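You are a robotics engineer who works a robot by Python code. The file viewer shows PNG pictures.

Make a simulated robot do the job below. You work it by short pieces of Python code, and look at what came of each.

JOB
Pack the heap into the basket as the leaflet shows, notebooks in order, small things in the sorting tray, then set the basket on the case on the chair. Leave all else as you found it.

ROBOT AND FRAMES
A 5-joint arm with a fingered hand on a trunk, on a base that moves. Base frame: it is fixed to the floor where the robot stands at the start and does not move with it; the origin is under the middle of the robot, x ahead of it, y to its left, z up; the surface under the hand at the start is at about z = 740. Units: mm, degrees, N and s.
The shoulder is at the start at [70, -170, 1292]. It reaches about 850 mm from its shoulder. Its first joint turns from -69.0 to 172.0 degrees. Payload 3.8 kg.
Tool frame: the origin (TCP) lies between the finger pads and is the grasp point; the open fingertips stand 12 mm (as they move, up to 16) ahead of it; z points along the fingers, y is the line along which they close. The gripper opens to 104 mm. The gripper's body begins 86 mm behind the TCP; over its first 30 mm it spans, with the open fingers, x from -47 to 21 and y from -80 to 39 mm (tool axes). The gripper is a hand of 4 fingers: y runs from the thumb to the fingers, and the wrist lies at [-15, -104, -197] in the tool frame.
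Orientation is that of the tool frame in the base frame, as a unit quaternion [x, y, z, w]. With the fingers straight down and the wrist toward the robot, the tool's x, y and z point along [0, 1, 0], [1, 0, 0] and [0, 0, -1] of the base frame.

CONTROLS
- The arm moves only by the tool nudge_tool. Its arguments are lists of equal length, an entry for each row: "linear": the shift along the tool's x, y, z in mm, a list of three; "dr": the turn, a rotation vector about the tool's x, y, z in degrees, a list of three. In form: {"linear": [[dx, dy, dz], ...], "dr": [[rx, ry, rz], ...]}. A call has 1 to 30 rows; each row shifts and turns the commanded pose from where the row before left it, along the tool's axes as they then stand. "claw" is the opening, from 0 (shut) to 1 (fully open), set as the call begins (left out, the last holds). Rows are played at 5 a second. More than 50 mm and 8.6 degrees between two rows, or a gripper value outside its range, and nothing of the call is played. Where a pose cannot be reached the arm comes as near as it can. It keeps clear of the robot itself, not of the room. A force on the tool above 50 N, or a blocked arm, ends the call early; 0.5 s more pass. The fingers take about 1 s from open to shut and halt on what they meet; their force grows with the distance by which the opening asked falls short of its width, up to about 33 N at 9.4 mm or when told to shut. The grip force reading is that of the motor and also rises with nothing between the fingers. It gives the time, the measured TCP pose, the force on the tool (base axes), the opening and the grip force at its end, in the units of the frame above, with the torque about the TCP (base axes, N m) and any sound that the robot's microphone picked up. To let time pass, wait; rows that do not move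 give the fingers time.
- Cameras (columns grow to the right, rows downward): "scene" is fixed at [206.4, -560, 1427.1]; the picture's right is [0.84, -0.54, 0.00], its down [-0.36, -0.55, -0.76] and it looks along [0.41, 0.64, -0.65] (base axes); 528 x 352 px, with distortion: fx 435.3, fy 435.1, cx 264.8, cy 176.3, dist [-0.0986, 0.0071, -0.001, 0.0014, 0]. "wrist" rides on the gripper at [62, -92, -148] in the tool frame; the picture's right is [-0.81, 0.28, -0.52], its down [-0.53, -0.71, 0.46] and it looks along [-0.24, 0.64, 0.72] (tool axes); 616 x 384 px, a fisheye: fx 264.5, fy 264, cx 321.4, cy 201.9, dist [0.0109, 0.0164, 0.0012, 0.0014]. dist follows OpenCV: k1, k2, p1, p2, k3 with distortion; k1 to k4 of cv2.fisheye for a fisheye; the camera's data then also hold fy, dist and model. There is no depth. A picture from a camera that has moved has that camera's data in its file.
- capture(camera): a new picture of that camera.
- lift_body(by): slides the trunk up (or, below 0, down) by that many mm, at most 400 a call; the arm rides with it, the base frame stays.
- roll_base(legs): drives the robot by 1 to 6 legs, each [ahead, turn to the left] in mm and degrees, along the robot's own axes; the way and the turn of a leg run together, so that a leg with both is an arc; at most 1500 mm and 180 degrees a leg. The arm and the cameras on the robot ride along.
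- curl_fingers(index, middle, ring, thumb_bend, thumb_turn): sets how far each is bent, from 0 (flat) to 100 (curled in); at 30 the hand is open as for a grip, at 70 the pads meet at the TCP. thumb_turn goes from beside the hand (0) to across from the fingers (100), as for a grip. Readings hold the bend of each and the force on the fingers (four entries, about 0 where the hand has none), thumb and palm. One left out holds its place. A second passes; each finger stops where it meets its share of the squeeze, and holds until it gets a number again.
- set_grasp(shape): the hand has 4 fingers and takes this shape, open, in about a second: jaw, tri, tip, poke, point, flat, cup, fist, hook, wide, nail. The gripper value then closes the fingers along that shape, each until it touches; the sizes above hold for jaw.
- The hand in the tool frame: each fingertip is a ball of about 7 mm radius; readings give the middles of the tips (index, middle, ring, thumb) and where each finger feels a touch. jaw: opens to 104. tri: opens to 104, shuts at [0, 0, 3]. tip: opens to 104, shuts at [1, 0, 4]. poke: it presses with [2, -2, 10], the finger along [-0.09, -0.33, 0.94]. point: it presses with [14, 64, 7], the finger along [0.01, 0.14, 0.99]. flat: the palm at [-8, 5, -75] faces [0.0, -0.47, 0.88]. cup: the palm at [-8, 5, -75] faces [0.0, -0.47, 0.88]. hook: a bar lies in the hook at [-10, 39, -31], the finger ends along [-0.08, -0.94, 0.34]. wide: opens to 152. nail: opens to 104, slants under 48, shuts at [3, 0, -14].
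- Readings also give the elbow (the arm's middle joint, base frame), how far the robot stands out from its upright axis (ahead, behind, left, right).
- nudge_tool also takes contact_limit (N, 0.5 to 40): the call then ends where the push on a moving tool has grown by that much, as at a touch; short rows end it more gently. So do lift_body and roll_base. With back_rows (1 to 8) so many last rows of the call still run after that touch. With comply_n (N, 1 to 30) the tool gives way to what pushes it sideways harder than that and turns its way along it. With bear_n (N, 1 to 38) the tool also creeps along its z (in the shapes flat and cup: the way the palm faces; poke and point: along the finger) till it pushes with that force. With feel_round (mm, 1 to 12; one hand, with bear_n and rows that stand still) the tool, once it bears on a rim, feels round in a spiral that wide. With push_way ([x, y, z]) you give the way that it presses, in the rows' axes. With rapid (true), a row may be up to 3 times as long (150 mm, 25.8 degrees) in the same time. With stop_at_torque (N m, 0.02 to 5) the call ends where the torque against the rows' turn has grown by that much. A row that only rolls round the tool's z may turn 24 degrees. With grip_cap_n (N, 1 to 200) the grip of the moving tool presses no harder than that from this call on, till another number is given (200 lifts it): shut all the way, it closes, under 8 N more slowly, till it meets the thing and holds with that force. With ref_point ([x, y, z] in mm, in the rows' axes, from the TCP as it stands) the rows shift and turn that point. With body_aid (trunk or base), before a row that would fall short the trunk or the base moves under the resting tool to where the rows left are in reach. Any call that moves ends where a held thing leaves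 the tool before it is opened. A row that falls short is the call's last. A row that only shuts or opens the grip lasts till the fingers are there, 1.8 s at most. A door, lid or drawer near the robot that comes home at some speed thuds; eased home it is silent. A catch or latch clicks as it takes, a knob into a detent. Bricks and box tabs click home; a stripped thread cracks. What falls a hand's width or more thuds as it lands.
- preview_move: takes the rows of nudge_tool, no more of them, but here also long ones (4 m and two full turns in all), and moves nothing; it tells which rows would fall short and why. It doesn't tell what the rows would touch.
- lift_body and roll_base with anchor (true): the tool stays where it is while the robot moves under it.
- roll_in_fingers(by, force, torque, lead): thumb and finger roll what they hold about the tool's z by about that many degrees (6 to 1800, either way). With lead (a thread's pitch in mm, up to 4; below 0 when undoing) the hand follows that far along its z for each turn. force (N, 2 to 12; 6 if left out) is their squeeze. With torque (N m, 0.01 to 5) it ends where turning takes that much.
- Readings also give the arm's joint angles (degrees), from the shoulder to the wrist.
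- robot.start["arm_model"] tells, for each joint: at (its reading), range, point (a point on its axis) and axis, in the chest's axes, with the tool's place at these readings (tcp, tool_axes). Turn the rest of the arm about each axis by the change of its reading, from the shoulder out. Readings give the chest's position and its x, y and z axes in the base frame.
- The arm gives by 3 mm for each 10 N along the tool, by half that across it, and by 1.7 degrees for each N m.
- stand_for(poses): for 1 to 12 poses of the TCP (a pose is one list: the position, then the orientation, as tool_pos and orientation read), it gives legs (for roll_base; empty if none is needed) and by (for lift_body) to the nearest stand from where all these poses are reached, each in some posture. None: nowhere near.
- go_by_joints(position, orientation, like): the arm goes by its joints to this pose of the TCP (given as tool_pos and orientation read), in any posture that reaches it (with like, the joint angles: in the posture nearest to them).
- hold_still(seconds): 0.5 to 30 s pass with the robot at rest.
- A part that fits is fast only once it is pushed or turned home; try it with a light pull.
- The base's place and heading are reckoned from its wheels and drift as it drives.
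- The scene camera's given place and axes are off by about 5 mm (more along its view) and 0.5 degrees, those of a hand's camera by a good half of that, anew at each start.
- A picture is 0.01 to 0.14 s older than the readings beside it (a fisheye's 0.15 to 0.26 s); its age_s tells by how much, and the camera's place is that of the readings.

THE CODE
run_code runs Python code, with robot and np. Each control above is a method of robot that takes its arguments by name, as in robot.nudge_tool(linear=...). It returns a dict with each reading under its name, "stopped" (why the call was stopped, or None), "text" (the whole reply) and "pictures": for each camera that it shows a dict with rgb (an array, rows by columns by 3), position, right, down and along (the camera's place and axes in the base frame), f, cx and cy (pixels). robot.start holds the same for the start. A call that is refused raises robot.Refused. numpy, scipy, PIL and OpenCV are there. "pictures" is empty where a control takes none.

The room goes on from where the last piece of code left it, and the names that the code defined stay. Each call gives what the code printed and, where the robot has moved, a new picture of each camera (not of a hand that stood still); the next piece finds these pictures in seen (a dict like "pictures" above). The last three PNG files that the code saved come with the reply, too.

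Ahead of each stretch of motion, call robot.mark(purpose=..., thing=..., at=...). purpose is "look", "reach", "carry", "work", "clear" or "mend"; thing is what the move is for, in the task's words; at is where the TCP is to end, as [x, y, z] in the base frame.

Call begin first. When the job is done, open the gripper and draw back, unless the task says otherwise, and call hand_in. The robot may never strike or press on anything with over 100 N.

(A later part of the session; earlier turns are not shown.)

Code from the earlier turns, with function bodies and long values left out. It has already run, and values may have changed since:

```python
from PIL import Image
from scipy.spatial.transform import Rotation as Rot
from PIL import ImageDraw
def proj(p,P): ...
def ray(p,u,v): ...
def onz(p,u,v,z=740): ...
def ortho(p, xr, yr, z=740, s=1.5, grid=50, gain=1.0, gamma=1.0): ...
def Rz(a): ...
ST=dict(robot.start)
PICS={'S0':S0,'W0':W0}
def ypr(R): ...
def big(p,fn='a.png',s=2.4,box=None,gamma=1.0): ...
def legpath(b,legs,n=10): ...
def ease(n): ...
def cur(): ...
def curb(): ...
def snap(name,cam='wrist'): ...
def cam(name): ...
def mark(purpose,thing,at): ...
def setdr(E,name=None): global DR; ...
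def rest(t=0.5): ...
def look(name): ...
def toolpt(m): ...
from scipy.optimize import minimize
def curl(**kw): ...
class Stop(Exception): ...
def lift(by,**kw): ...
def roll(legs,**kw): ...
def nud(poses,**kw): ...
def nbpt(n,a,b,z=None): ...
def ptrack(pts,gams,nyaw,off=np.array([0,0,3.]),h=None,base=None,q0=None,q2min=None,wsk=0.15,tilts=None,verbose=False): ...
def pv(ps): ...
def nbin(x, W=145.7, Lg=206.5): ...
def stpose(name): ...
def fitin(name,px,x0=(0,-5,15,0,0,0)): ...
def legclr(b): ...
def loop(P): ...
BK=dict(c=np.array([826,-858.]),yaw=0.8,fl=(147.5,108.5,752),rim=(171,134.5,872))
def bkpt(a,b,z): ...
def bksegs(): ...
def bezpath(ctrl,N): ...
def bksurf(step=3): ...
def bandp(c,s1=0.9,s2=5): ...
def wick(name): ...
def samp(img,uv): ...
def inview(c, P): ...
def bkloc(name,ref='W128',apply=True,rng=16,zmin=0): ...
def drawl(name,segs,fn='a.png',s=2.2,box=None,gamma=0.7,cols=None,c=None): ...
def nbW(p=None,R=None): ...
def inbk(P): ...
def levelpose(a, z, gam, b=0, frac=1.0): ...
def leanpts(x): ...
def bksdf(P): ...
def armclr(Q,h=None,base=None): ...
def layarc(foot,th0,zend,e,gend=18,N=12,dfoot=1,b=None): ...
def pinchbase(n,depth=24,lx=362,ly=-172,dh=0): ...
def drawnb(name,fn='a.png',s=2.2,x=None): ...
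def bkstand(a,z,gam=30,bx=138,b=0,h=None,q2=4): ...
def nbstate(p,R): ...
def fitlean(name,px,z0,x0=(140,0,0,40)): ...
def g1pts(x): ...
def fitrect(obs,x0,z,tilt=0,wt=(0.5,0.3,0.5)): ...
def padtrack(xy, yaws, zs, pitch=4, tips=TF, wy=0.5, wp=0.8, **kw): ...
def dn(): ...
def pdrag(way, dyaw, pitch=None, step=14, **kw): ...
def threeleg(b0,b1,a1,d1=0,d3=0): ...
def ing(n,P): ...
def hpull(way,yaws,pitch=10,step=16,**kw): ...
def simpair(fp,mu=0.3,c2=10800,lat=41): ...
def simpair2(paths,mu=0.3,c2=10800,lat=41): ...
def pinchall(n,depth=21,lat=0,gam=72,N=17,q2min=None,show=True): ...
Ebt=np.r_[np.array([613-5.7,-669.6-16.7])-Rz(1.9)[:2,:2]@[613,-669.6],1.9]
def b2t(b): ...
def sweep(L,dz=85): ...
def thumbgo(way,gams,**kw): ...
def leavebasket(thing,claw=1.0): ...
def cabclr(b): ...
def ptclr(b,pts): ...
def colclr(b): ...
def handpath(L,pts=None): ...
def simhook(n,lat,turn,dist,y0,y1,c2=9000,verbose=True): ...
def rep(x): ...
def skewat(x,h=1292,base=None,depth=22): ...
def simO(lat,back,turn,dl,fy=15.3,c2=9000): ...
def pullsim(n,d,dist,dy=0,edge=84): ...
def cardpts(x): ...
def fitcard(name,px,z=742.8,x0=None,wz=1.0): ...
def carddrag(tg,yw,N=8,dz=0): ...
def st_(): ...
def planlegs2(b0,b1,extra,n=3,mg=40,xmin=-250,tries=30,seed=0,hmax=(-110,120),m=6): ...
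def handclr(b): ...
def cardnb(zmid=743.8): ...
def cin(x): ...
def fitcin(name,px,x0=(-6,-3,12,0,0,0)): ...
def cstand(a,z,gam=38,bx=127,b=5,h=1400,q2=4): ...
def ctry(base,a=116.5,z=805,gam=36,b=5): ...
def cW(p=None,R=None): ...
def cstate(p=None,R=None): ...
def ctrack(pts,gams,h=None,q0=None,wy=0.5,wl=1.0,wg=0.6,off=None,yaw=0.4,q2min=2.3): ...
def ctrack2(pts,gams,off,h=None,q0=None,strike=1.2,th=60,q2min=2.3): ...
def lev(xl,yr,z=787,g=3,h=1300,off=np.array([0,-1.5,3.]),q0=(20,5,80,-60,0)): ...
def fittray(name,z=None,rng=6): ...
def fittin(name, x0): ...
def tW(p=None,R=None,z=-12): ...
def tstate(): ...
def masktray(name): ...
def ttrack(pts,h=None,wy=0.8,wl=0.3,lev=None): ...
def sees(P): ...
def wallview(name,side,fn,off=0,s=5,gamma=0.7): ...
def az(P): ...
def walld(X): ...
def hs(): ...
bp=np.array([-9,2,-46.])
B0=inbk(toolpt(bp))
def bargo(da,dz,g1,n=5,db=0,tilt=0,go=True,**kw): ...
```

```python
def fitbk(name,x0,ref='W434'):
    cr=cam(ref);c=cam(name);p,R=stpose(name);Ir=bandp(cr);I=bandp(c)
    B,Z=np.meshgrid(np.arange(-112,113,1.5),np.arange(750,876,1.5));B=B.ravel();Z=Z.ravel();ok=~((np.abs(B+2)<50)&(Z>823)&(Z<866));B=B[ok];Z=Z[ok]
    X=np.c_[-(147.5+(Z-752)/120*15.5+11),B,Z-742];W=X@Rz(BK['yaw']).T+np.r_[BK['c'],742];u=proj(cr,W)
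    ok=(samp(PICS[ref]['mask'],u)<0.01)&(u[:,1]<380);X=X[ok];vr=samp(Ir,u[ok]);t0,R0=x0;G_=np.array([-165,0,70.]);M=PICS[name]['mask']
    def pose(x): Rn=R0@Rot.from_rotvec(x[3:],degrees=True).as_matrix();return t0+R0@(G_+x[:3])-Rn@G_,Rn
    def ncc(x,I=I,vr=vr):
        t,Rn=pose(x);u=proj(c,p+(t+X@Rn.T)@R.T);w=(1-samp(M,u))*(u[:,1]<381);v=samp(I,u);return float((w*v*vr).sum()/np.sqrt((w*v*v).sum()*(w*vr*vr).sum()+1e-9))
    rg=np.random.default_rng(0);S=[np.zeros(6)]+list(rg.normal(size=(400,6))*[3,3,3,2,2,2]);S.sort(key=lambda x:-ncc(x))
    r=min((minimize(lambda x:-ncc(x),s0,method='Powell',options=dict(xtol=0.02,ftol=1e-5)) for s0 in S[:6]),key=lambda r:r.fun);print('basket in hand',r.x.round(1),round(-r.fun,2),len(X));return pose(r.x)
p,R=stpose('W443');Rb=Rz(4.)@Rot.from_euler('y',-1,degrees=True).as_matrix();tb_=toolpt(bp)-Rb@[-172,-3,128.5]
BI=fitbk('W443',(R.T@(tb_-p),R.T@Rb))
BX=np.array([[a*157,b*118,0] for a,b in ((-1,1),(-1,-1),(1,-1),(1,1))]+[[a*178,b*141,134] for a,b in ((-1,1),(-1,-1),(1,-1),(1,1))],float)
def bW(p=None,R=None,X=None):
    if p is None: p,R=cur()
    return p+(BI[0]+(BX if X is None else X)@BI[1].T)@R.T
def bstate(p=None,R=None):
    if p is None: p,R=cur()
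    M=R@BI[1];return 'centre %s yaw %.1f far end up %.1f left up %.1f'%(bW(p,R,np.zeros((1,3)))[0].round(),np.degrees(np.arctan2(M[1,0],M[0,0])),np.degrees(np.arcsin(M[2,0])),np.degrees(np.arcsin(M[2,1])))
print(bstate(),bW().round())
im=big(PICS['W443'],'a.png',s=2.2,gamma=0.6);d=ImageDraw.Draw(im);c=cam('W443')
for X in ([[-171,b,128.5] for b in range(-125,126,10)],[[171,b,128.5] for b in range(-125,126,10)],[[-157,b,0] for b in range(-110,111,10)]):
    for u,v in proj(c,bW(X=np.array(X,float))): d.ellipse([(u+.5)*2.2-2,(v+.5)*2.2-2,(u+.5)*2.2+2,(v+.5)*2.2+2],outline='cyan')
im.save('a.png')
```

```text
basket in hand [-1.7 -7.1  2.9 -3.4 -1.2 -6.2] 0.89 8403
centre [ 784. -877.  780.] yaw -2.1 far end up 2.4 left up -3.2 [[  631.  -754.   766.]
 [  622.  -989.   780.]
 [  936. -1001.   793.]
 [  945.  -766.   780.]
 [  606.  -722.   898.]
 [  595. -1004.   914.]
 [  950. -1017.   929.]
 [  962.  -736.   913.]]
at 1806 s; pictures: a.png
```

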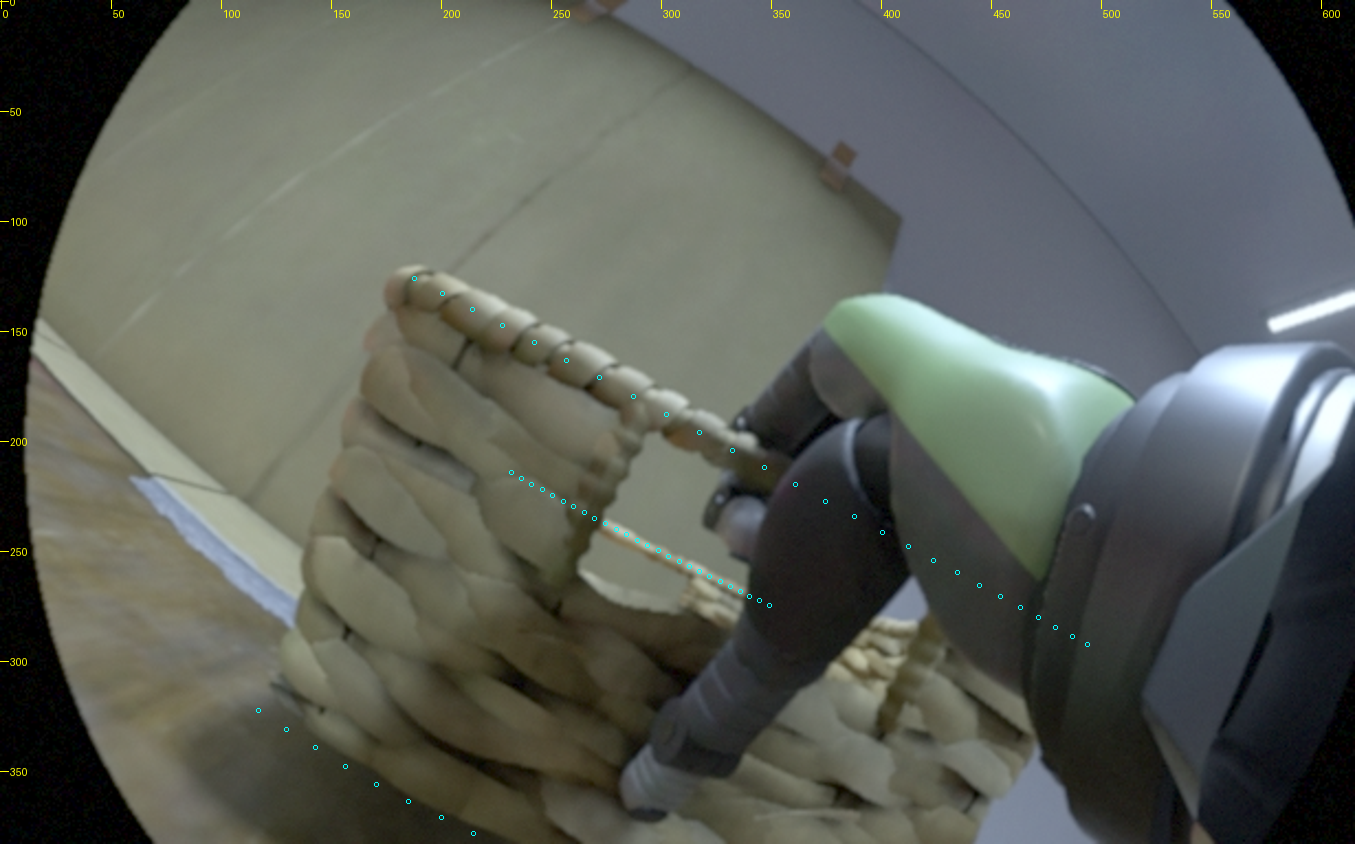

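```python
big(PICS['W47'],'a.png',s=5,box=(400,20,616,220),gamma=0.6);big(PICS['W61'],'b.png',s=4.5,box=(250,0,520,150),gamma=0.55);big(PICS['W4'],'c.png',s=5,box=(10,170,210,384),gamma=0.7)
c=cam('W47');print('W47',c['position'].round(),[onz(c,*uv,0).round().tolist() for uv in [(386,124),(415,103),(478,132),(487,136),(518,178)]])
c=cam('W4');print('W4',c['position'].round(),[onz(c,*uv,0).round().tolist() for uv in [(32,303),(75,245),(100,210),(163,270),(174,311)]])
```

```text
W47 [ 366. -725.  935.] [[-184.0, -2390.0, 0.0], [-530.0, -2987.0, 0.0], [-1338.0, -3031.0, 0.0], [-1486.0, -3055.0, 0.0], [-1705.0, -2505.0, 0.0]]
W4 [ 397. -449. 1221.] [[-2104.0, -579.0, 0.0], [-2138.0, 77.0, 0.0], [-2242.0, 544.0, 0.0], [-906.0, 133.0, 0.0], [-647.0, -104.0, 0.0]]
at 1806 s; pictures: a.png, b.png, c.png
```

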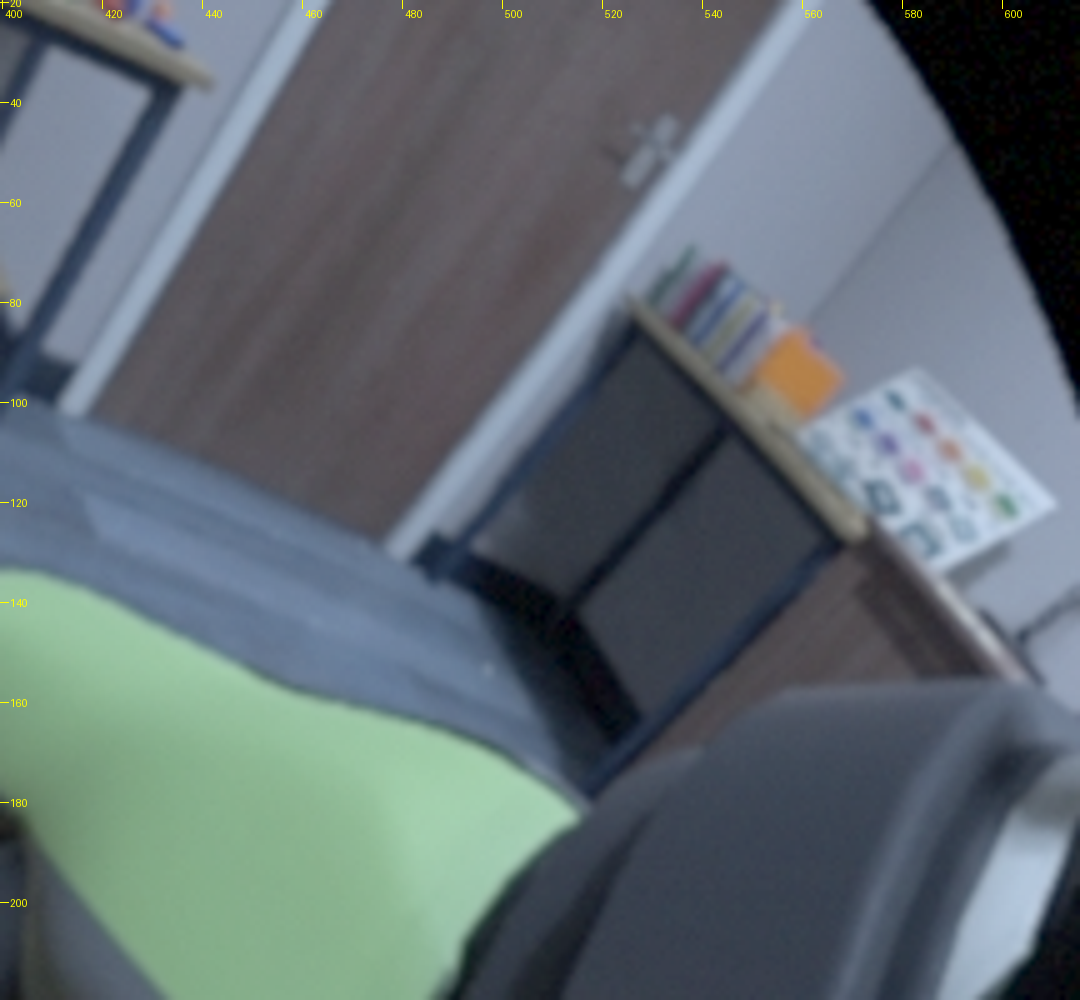

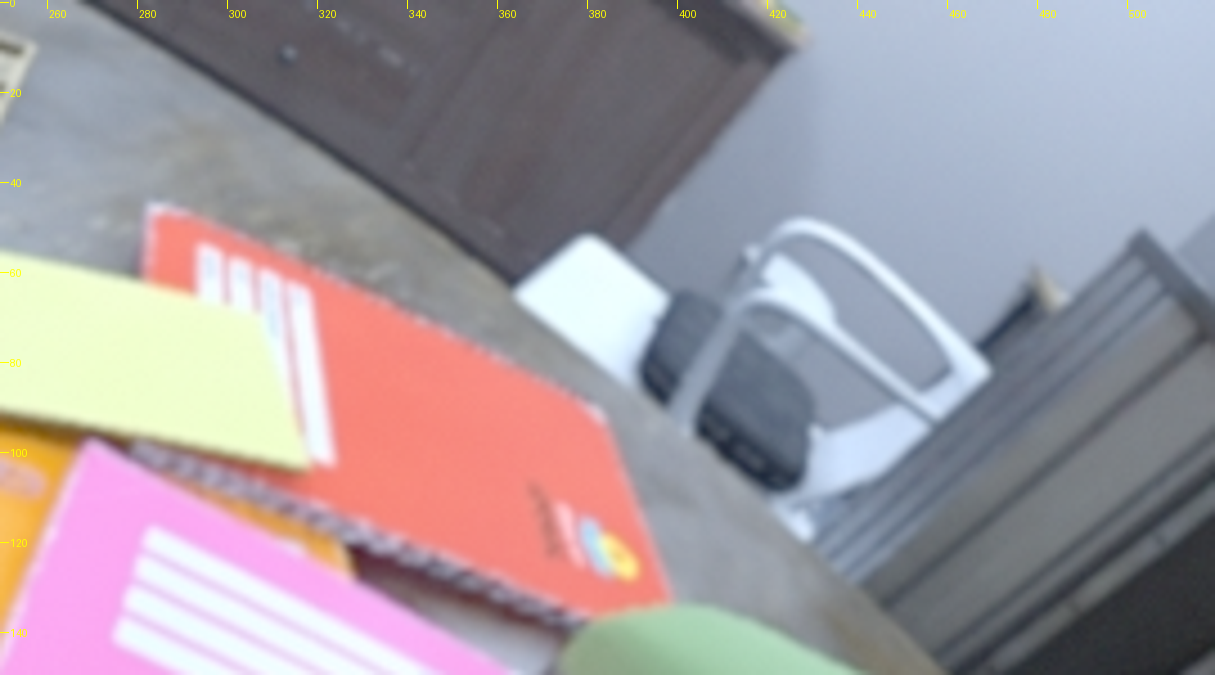

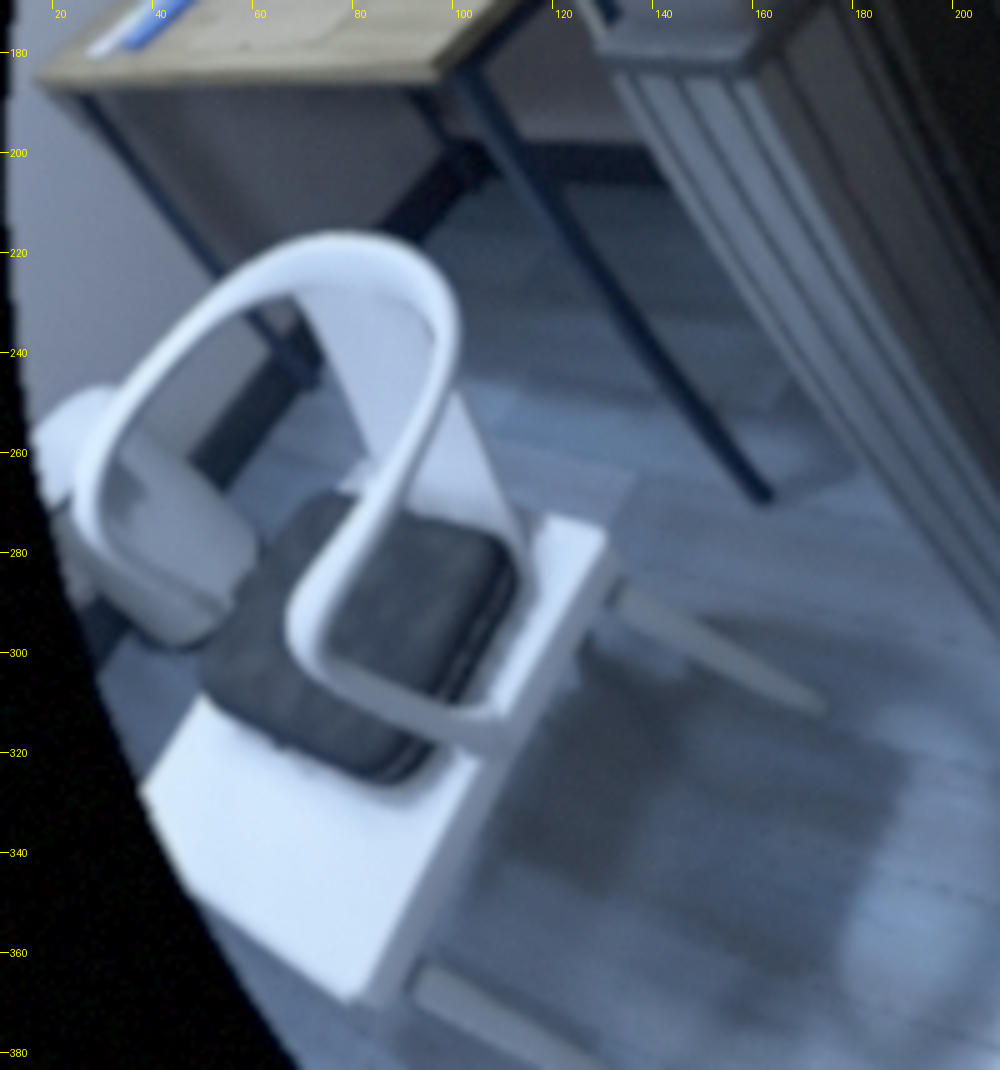

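```python
setdr(Ebt);print(curb(),bstate())
c=cam('W17');print('W17',c['position'].round(),[onz(c,*uv,0).round().tolist() for uv in [(156,111),(58,104),(167,60),(85,51),(210,85)]])
c=cam('W4')
for z in (420,435,450): print(z,'seat',[onz(c,*uv,z).round().tolist() for uv in [(130.5,276.5),(79,369.5),(37.5,328)]])
for z in (480,495,510): print(z,'case',[onz(c,*uv,z).round().tolist() for uv in [(111,276),(86,322),(48,303),(72,267)]])
c=cam('W17')
for z in (420,435,450): print(z,'seat17',[onz(c,*uv,z).round().tolist() for uv in [(160,31),(110,27),(70,24)]])
c=cam('W61');print(c['position'].round())
for z in (420,435,450): print(z,'seat61',[onz(c,*uv,z).round().tolist() for uv in [(380,51),(364,64)]])
# directions seen past the basket
c=cam('W443');b=curb();hd=b[2]-Ebt[2]
for uv in [(20,150),(12,200),(20,260),(45,330),(80,380),(200,380),(125,305),(160,210),(175,125),(50,70),(420,265),(470,330)]:
    d=Rz(-hd)@ray(c,*uv);d/=np.linalg.norm(d);print(uv,round(np.degrees(np.arctan2(d[1],d[0]))),round(np.degrees(np.arcsin(d[2]))),end=' | ')
```

```text
[ 104.5 -745.2    6.5] centre [ 785. -888.  780.] yaw -0.2 far end up 2.4 left up -3.2
W17 [309.  13. 936.] [[-625.0, -129.0, 0.0], [-582.0, -606.0, 0.0], [-1044.0, -169.0, -0.0], [-999.0, -647.0, 0.0], [-898.0, 109.0, -0.0]]
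420 seat [[-620.0, -150.0, 420.0], [-590.0, -616.0, 420.0], [-1035.0, -608.0, 420.0]]
435 seat [[-601.0, -155.0, 435.0], [-572.0, -613.0, 435.0], [-1008.0, -605.0, 435.0]]
450 seat [[-582.0, -161.0, 450.0], [-553.0, -610.0, 450.0], [-982.0, -602.0, 450.0]]
480 case [[-663.0, -205.0, 480.0], [-629.0, -436.0, 480.0], [-981.0, -473.0, 480.0], [-1003.0, -251.0, 480.0]]
495 case [[-642.0, -210.0, 495.0], [-609.0, -436.0, 495.0], [-953.0, -472.0, 495.0], [-975.0, -255.0, 495.0]]
510 case [[-620.0, -215.0, 510.0], [-588.0, -436.0, 510.0], [-925.0, -472.0, 510.0], [-946.0, -259.0, 510.0]]
420 seat17 [[-607.0, -156.0, 420.0], [-572.0, -332.0, 420.0], [-554.0, -475.0, 420.0]]
435 seat17 [[-580.0, -151.0, 435.0], [-546.0, -322.0, 435.0], [-529.0, -461.0, 435.0]]
450 seat17 [[-553.0, -147.0, 450.0], [-520.0, -312.0, 450.0], [-503.0, -447.0, 450.0]]
[ 776. -390.  949.]
420 seat61 [[-1010.0, -683.0, 420.0], [-615.0, -644.0, 420.0]]
435 seat61 [[-960.0, -674.0, 435.0], [-576.0, -636.0, 435.0]]
450 seat61 [[-909.0, -666.0, 450.0], [-536.0, -629.0, 450.0]]
(20, 150) 45 -8 | (12, 200) 41 -15 | (20, 260) 35 -23 | (45, 330) 25 -32 | (80, 380) 14 -37 | (200, 380) -9 -26 | (125, 305) 12 -21 | (160, 210) 16 -1 | (175, 125) 24 15 | (50, 70) 50 6 | (420, 265) -40 16 | (470, 330) -55 7 |
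at 1806 s; pictures: none, as the robot has not moved
```

```python
BL=(bW()-np.r_[curb()[:2],0])@Rz(curb()[2]);print(BL.round())
CHP=np.array([[-560,-650],[-600,-100],[-1090,-140],[-1050,-690.]])
def polyd(Pg,P):
    e=np.roll(Pg,-1,0)-Pg;n=np.c_[-e[:,1],e[:,0]];n/=np.linalg.norm(n,axis=1)[:,None];n*=np.sign(((Pg-Pg.mean(0))*n).sum(1))[:,None];return ((P[:,None]-Pg[None])*n[None]).sum(2).max(1).min()
def bkchair(b):
    W=BL[4:,:2]@Rz(b[2])[:2,:2].T+b[:2];W=np.vstack([W,(W+np.roll(W,1,0))/2]);return polyd(CHP,W)-60
L=planlegs2(curb(),[-740,-1680,76],bkchair,n=2,mg=50,xmin=-1100,hmax=(-30,120),m=8,tries=12)
for b in legpath(curb(),L,n=5): print(b.round(),round(colclr(b)),round(bkchair(b)),(Rz(b[2])@BL.mean(0))[:2].round()+b[:2].round())
```

```text
[[ 518.  -84.  766.]
 [ 490. -318.  780.]
 [ 801. -354.  793.]
 [ 829. -120.  780.]
 [ 495.  -50.  898.]
 [ 461. -330.  914.]
 [ 815. -371.  929.]
 [ 848.  -92.  913.]]
legs [[-213.3, 24.3], [-1108.5, 45.2]] cost 4.67 via [[-96.0, -813.0, 31.0], [-740.0, -1680.0, 76.0]] col 49 extra 119
[ 105. -745.    6.] 49 1070 [ 782. -884.]
[  62. -752.   11.] 76 1051 [ 749. -833.]
[  21. -762.   16.] 103 1006 [ 712. -785.]
[ -19. -776.   21.] 130 958 [ 672. -740.]
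[ -59. -793.   26.] 157 908 [ 626. -699.]
[ -96. -813.   31.] 183 856 [ 579. -661.]
[-277. -941.   40.] 130 633 [ 365. -685.]
[ -435. -1096.    49.] 206 419 [ 159. -742.]
[ -567. -1274.    58.] 374 221 [ -36. -831.]
[ -670. -1470.    67.] 560 187 [-215. -949.]
[ -740. -1680.    76.] 809 178 [ -373. -1094.]
at 1806 s; pictures: none, as the robot has not moved
```

```python
mark('carry','basket',[-800,-520,600])
roll(L[:1]);look('W444');hs();BI=fitbk('W444',BI);print(bstate())
```

```text
t 1808.7 p [ 446.2 -707.9  880.6] ypr [34.  68.5 -2.8] q [-6.9  4.5 72.9 39.5  3.6] h 1338.2 base [ -99.9 -812.4   30. ] F [-0.1, -0.5, -14.4] w 55.6 gf 38.5 ff [23.3, 5.5, 14.2, 0.1, 34.4, 0.1] 
    ['touch: [[7.3, 0.9, -35.3], [-11.2, -6.3, -43.1], [-24.4, -3.0, -41.5], [-2.0, -74.4, -3.7]]']
ff [29.8, 3.0, 7.6, 0.1, 32.1, 0.0] F [-0.62, -0.31, -14.0] M [-0.1, 2.28, -0.02] bend [90.0, 94.0, 95.0, 0.0, 100.0]
 tips [[5.0, -14.9, -39.2], [-7.9, -14.9, -47.0], [-21.2, -21.3, -53.9], [6.3, -78.0, -8.1]]
 touch ['touch: [[7.5, 1.4, -33.4], [-9.4, -3.4, -39.4], [-22.2, -6.3, -43.8], [4.6, -76.3, -4.8]]']
 bk [[-417.3, 141.6, 876.5], [-417.0, 126.8, 879.4], [-417.8, 110.9, 876.1], [-413.4, 145.3, 806.3]]
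basket in hand [  0.9   7.6  -0.9   5.8   1.1 -11.7] 0.78 8403
centre [ 580. -689.  771.] yaw 11.6 far end up 0.8 left up 3.8
at 1809 s; pictures: scene, wrist
```

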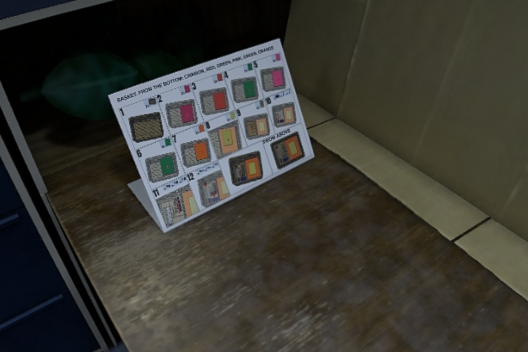

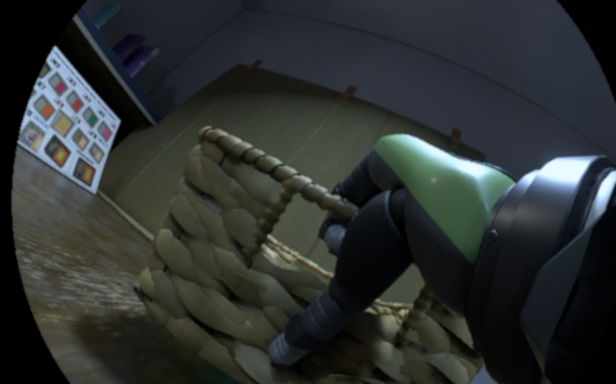

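```python
rest(1.0);snap('W445');hs();BI=fitbk('W445',BI);print(bstate(),bW()[:4].round().tolist())
big(PICS['W445'],'a.png',s=3.6,box=(110,100,490,384),gamma=0.6)
```

```text
ff [22.8, 11.7, 12.1, 0.1, 32.1, 0.0] F [-0.03, -0.26, -13.67] M [-0.48, 2.34, -0.03] bend [91.0, 94.0, 94.0, 0.0, 98.0]
 tips [[5.5, -15.5, -40.4], [-10.2, -12.1, -47.0], [-21.7, -18.6, -50.3], [-1.0, -80.7, -10.4]]
 touch ['touch: [[6.5, -1.0, -35.6], [-10.4, -3.1, -38.0], [-24.5, -4.1, -41.2], [-1.7, -79.7, -6.1]]']
 bk [[-419.1, 137.5, 877.7], [-415.4, 121.7, 883.7], [-414.3, 108.9, 879.2], [-412.3, 132.0, 806.2]]
basket in hand [ 1.4 -2.9 -1.3 -3.3  0.5  8.9] 0.82 8403
centre [ 576. -677.  770.] yaw 20.4 far end up 0.6 left up -0.9 [[388.0, -621.0, 766.0], [470.0, -842.0, 770.0], [765.0, -733.0, 773.0], [682.0, -512.0, 770.0]]
at 1810 s; pictures: scene, wrist, a.png
```

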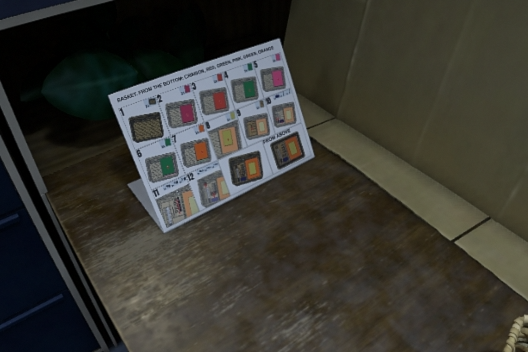

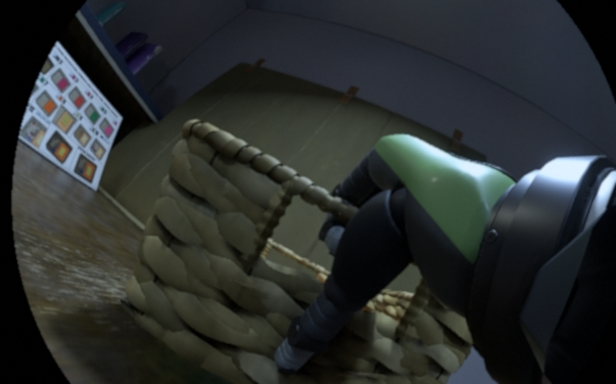

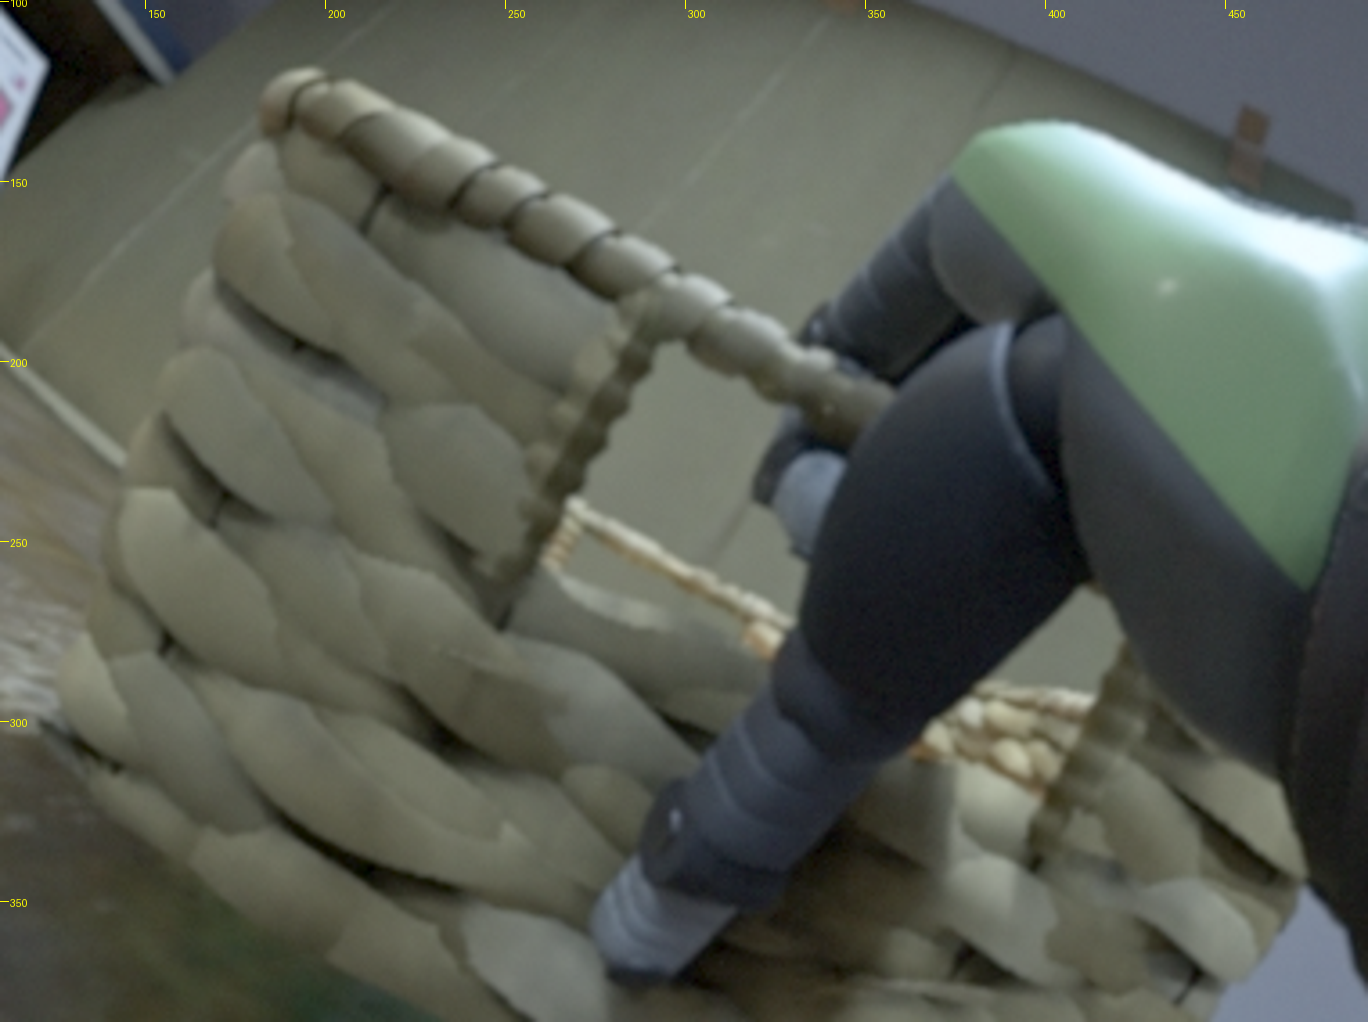

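```python
rest(2.0);print(ST['moment'],np.round(ST['fingertips'],1)[3],ST['finger forces'])
L2=planlegs2(curb(),[-740,-1680,76],bkchair,n=2,mg=50,xmin=-1100,hmax=(-30,120),m=8,tries=10)
tot=L2.sum(0);fr=180/abs(tot[0]);t0=ST['clock']
roll([tot*fr],contact_limit=20);print('took',ST['clock']-t0);print(ST['moment'],np.round(ST['fingertips'],1)[3],ST['finger forces'])
look('W446');hs();BI=fitbk('W446',BI);print(bstate())
```

```text
[-0.31, 2.2, 0.06] [  0.9 -80.7  -9. ] [22.5, 7.4, 12.2, 0.0, 31.0, 0.0]
legs [[-149.7, 7.6], [-955.1, 38.4]] cost 3.8 via [[-227.0, -896.0, 38.0], [-740.0, -1680.0, 76.0]] col 123 extra 124
t 1816.2 p [ 276.1 -740.6  875.8] ypr [41.3 68.  -3. ] q [-6.7  4.2 72.3 39.6  3.1] h 1337.3 base [-254.2 -915.1   37.2] F [0.3, 0.4, -12.4] w 57.0 gf 36.9 ff [23.0, 10.8, 9.4, 0.1, 30.6, 0.1] 
    ['touch: [[8.0, -0.3, -34.3], [-9.9, -1.6, -38.0], [-24.0, -4.5, -40.8], [-0.4, -77.6, -5.7]]']
took 4.0
[-0.59, 2.14, -0.02] [  0.9 -80.7  -9. ] [23.0, 10.8, 9.4, 0.1, 30.6, 0.1]
ff [21.7, 11.5, 11.4, 0.0, 31.5, 0.0] F [0.08, 0.13, -13.65] M [-0.61, 2.27, 0.05] bend [91.0, 94.0, 94.0, 0.0, 99.0]
 tips [[5.1, -15.8, -39.6], [-8.1, -12.1, -46.6], [-20.7, -18.9, -51.2], [0.9, -80.7, -9.0]]
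 touch ['touch: [[8.1, 0.5, -34.0], [-9.7, -1.9, -37.8], [-23.8, -4.4, -41.2], [0.2, -78.8, -6.0]]']
 bk [[-585.8, 106.0, 872.8], [-581.8, 92.6, 879.2], [-579.5, 78.3, 874.9], [-579.8, 103.6, 801.2]]
basket in hand [-1.6  0.5  0.7  0.8  0.7 -4.4] 0.79 8403
centre [ 404. -702.  763.] yaw 23.0 far end up -0.5 left up 0.1
at 1817 s; pictures: scene, wrist
```

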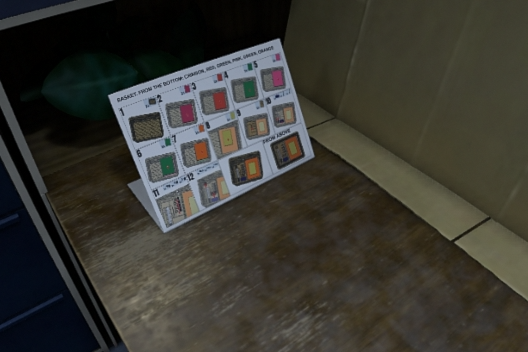

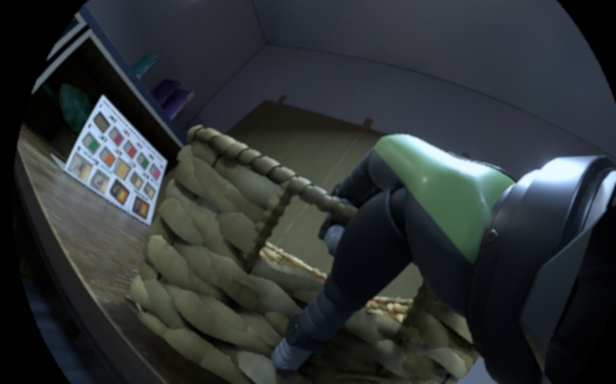

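```python
R0=cur()[1];t0=np.degrees(np.arcsin(R0[2,0]));print('tilt',t0)
ps=bargo(-10,42,61,n=12,tilt=t0-2,go=False);print(bstate(*ps[-1]),min(bW(*q)[:4,2].min() for q in ps))
assert pv(ps);nud(ps);rest(1.0);snap('W447');hs();BI=fitbk('W447',BI);print(bstate(),curb(),np.degrees(np.arcsin(cur()[1][2,0])))
```

```text
tilt -1.066863813671562
q [-13.2   4.9  91.3  20.1   1.7] wrist z 915 cam z 898
centre [ 387. -721.  789.] yaw 22.8 far end up -6.1 left up -3.5 761.5968581590489
12 rows: every row is in reach
t 1820.2 p [ 266.9 -749.1  912.2] ypr [44.4 61.3 -6.3] q [-13.6   5.6  91.8  20.3   2.3] h 1337.9 base [-251.5 -915.4   37.3] F [0.1, -0.3, -13.1] w 57.4 gf 36.7 ff [17.7, 10.2, 14.5, 0.0, 30.4, 0.0] 
    ['touch: [[7.8, -0.8, -35.3], [-10.7, -4.1, -38.9], [-24.5, -3.6, -40.3], [-0.7, -79.3, -6.1]]']
ff [17.3, 10.2, 14.6, 0.1, 30.0, 0.0] F [0.1, -0.25, -13.55] M [-0.64, 2.04, -0.03] bend [91.0, 94.0, 93.0, 0.0, 100.0]
 tips [[4.9, -15.8, -41.0], [-11.2, -12.4, -46.4], [-22.4, -19.4, -50.2], [-1.0, -80.3, -9.4]]
 touch ['touch: [[7.0, -1.4, -34.9], [-11.9, -4.2, -38.8], [-24.0, -4.5, -39.9], [-0.8, -78.9, -5.4]]']
 bk [[-595.0, 93.7, 917.8], [-587.7, 79.4, 924.2], [-585.9, 66.3, 920.5], [-591.3, 84.2, 846.5]]
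basket in hand [-0.8  0.2  1.5 -0.8  0.5  4.2] 0.8 8403
centre [ 382. -713.  792.] yaw 27.4 far end up -6.4 left up -3.8 [-251.4 -915.3   37.3] -3.0712168537783167
at 1821 s; pictures: scene, wrist
```

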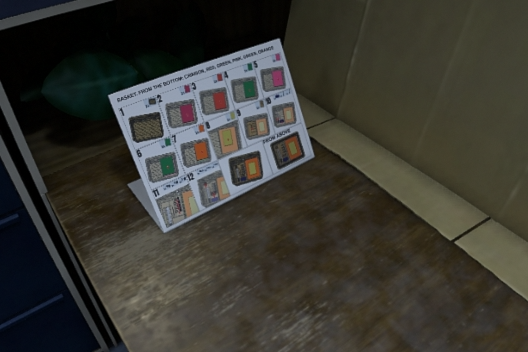

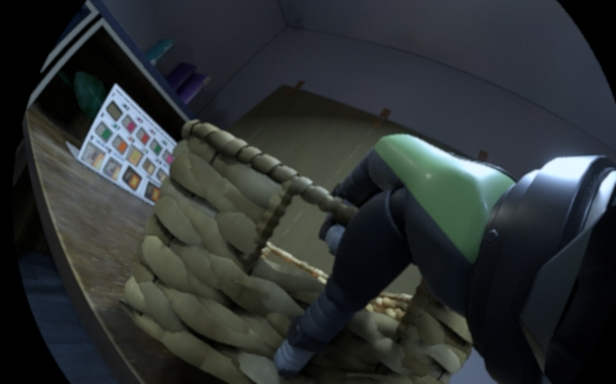

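```python
def holdok():
    T=np.array(ST['fingertips']);ok=-14<T[3,0]<5 and T[3,1]>-90 and T[0,2]<-35;print('  thumb',T[3].round(1),'index',T[0].round(1),ST['finger forces'],ok);return ok
BL=(bW()-np.r_[curb()[:2],0])@Rz(curb()[2])
L2=planlegs2(curb(),[-720,-1660,78],bkchair,n=2,mg=50,xmin=-1100,hmax=(-30,120),m=8,tries=10)
tot=L2.sum(0);print(legpath(curb(),[tot],n=2).round())
roll([tot*0.35],contact_limit=20)
if holdok():
    roll([tot*0.65],contact_limit=20);holdok()
look('W448');BI=fitbk('W448',BI);print(bstate());big(PICS['W448'],'a.png',s=2.2,gamma=0.7)
```

```text
legs [[-233.8, 11.0], [-664.8, 29.8]] cost 3.1 via [[-423.0, -1074.0, 48.0], [-720.0, -1660.0, 78.0]] col 122 extra 123
[[ -251.  -915.    37.]
 [ -554. -1245.    58.]
 [ -722. -1658.    78.]]
t 1828.0 p [ -18.9 -854.1  912. ] ypr [58.5 61.  -6.5] q [-13.7   5.7  92.1  20.    2.3] h 1338.0 base [ -485.6 -1140.     51.1] F [0.2, 0.5, -13.6] w 57.5 gf 36.4 ff [16.7, 9.6, 14.9, 0.0, 30.8, 0.0] 
    ['touch: [[7.4, -0.8, -35.5], [-12.6, -3.7, -39.1], [-24.3, -3.3, -40.0], [-1.4, -78.9, -6.0]]']
  thumb [ -1.  -80.3  -9.4] index [  4.9 -15.8 -41. ] [16.7, 9.6, 14.9, 0.0, 30.8, 0.0] True
t 1840.0 p [ -450.5 -1211.1   909.1] ypr [84.9 60.5 -6.7] q [-13.7   5.7  91.9  19.8   2.2] h 1338.6 base [ -740.7 -1670.1    77.5] F [0.1, -0.2, -13.5] w 57.7 gf 34.7 ff [15.9, 8.6, 15.0, 0.0, 30.2, 0.0] 
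    ['touch: [[6.9, -1.1, -35.5], [-11.4, -4.1, -39.4], [-25.5, -2.9, -39.7], [-2.1, -79.3, -6.2]]']
  thumb [ -1.5 -80.8 -10.4] index [  4.9 -15.8 -41. ] [15.9, 8.6, 15.0, 0.0, 30.2, 0.0] True
basket in hand [ 0.4  0.4 -0.  -0.6 -0.1  2.2] 0.71 8403
centre [ -390. -1108.   784.] yaw 69.8 far end up -7.3 left up -4.5
at 1841 s; pictures: scene, wrist, a.png
```

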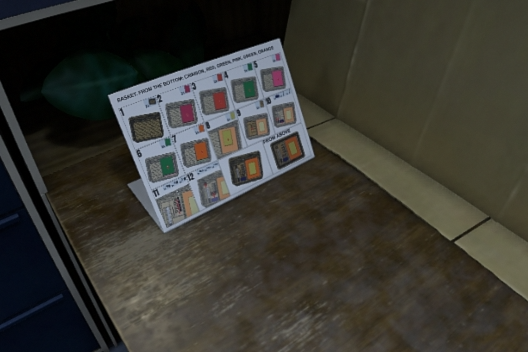

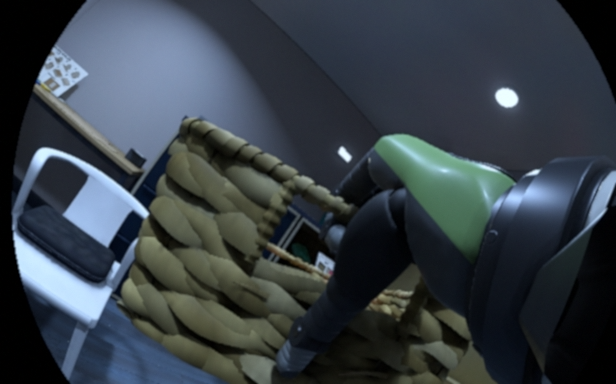

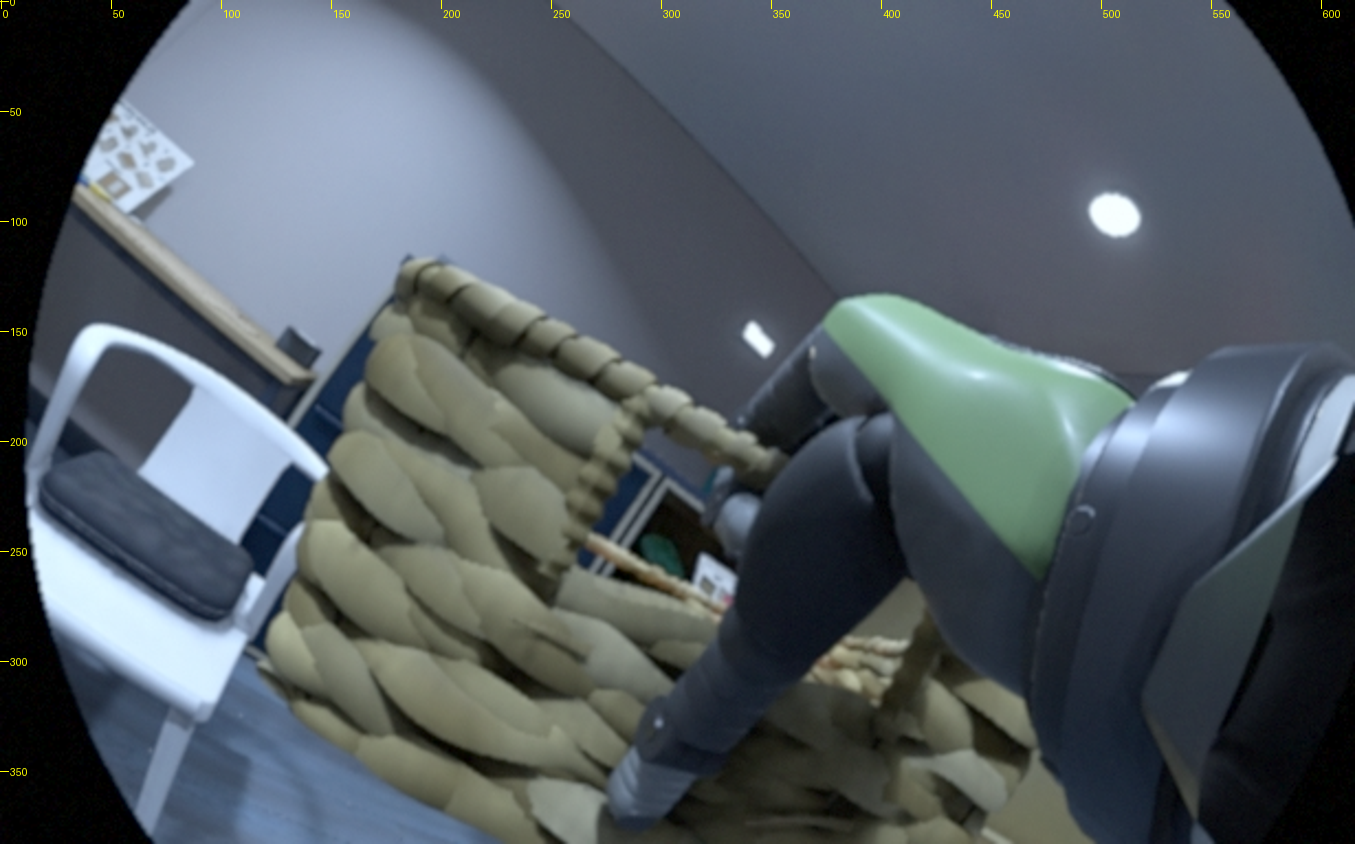

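```python
big(PICS['W448'],'a.png',s=7,box=(5,135,160,290),gamma=0.6);big(PICS['W448'],'b.png',s=7,box=(5,240,160,384),gamma=0.9)
big(PICS['W17'],'c.png',s=7,box=(40,0,200,125),gamma=0.7)
print(cam('W448')['position'].round())
```

```text
[ -544. -1376.   893.]
at 1841 s; pictures: a.png, b.png, c.png
```

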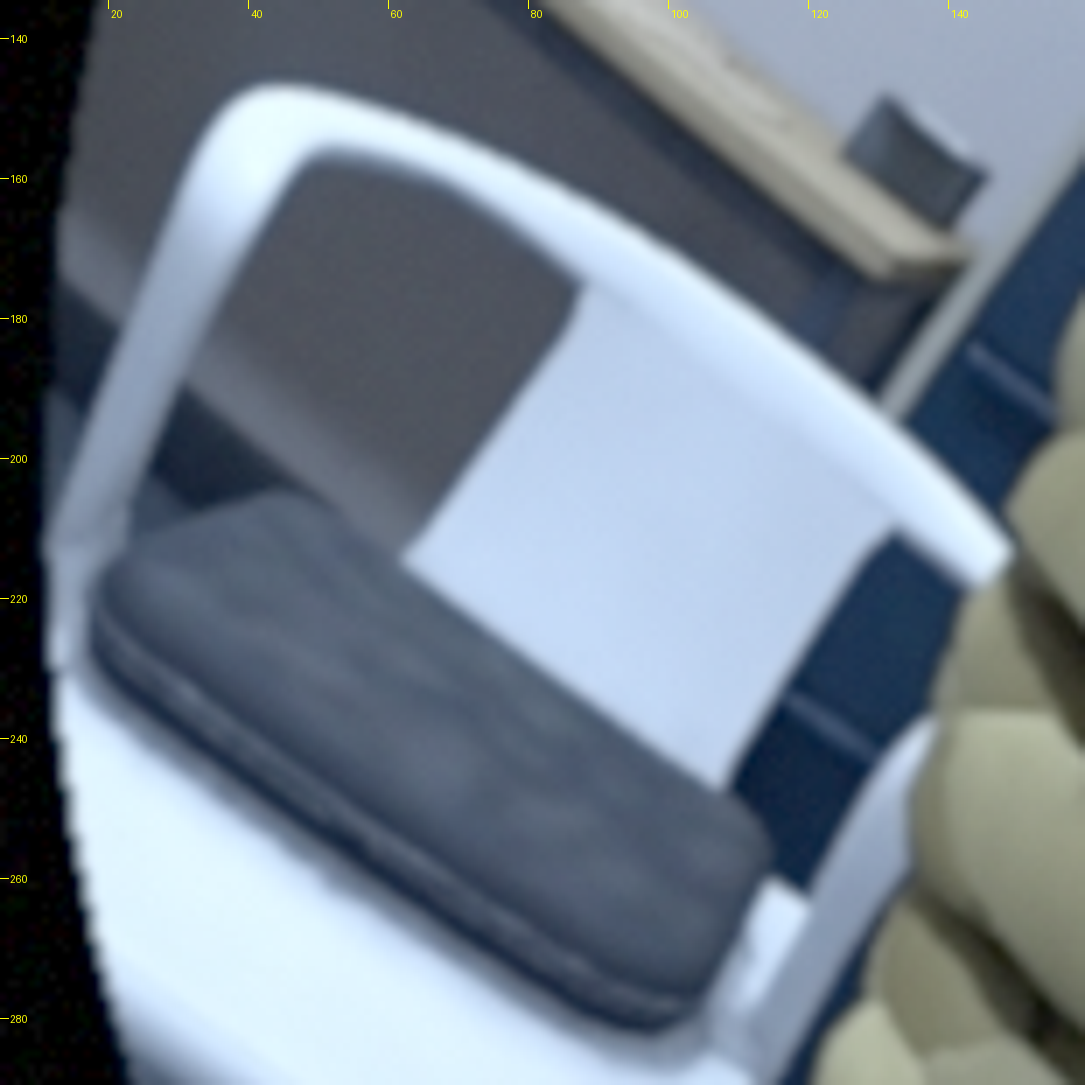

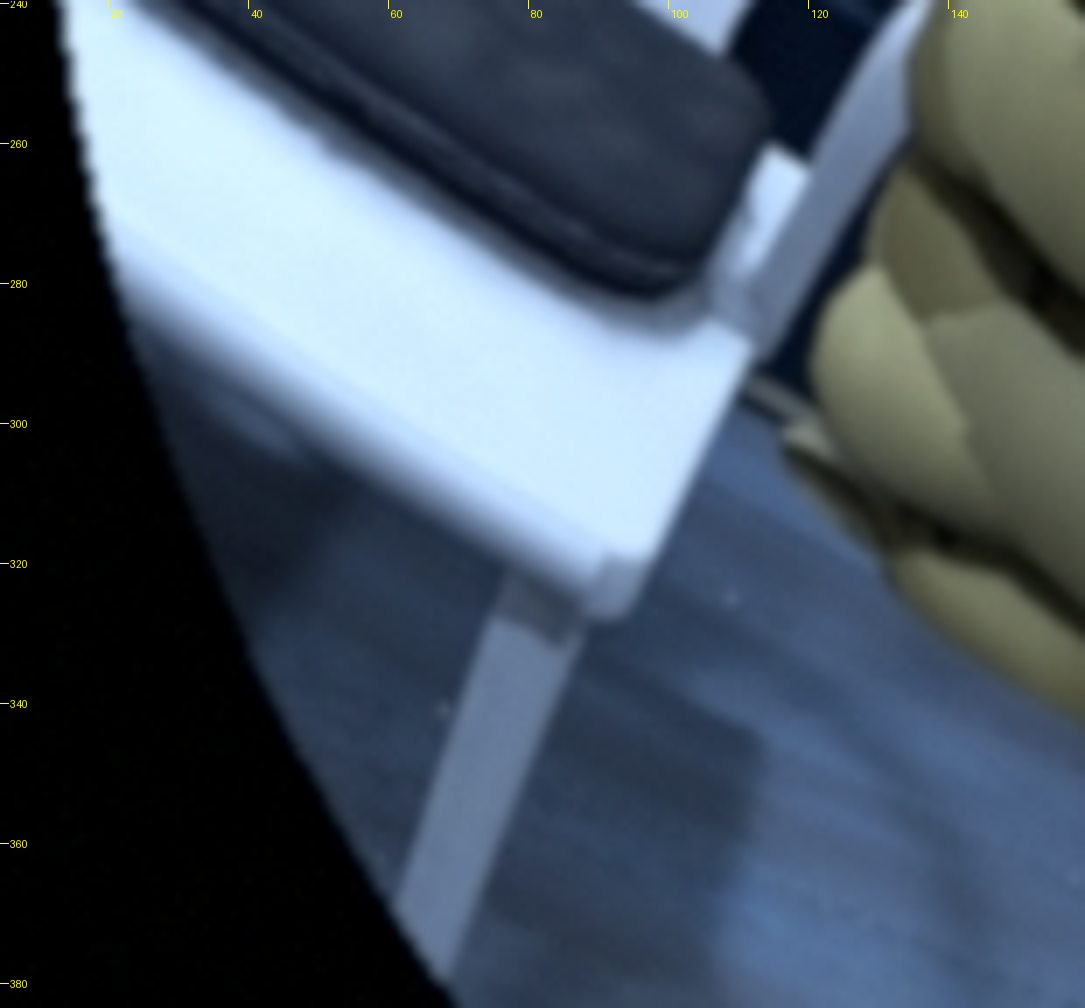

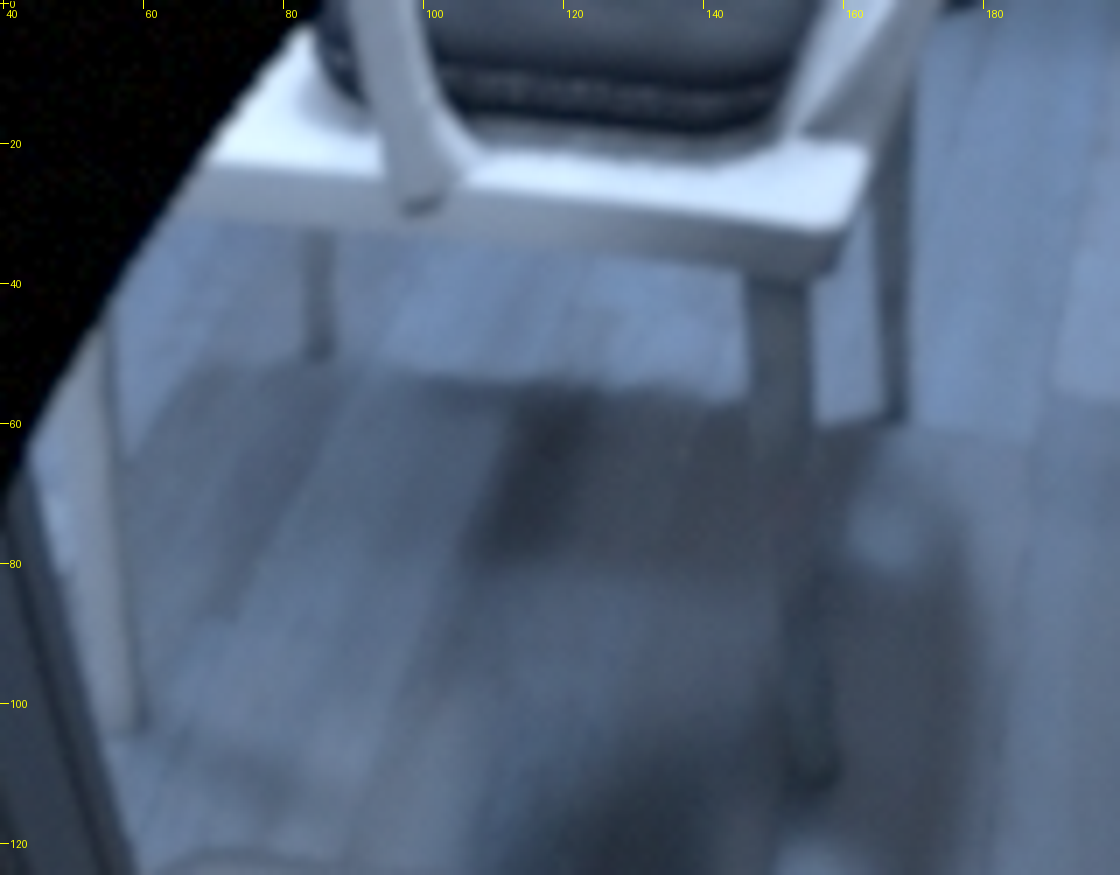

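```python
def orth2(names,z,fn,c0=(-810,-400),half=310,s=1.6,gamma=0.6):
    ims=[]
    for n in names:
        im=ortho(cam(n),(c0[0]-half,c0[0]+half),(c0[1]-half,c0[1]+half),z=z,s=s,grid=50,gamma=gamma);ims.append(im)
    W=Image.new('RGB',(sum(i.width for i in ims),ims[0].height));x=0
    for i in ims: W.paste(i,(x,0));x+=i.width
    W.save(fn)
orth2(['W4','W448'],425,'a.png',s=1.3,half=330);orth2(['W4','W448'],480,'b.png',s=1.3,half=330)
```

```text
at 1841 s; pictures: a.png, b.png
```

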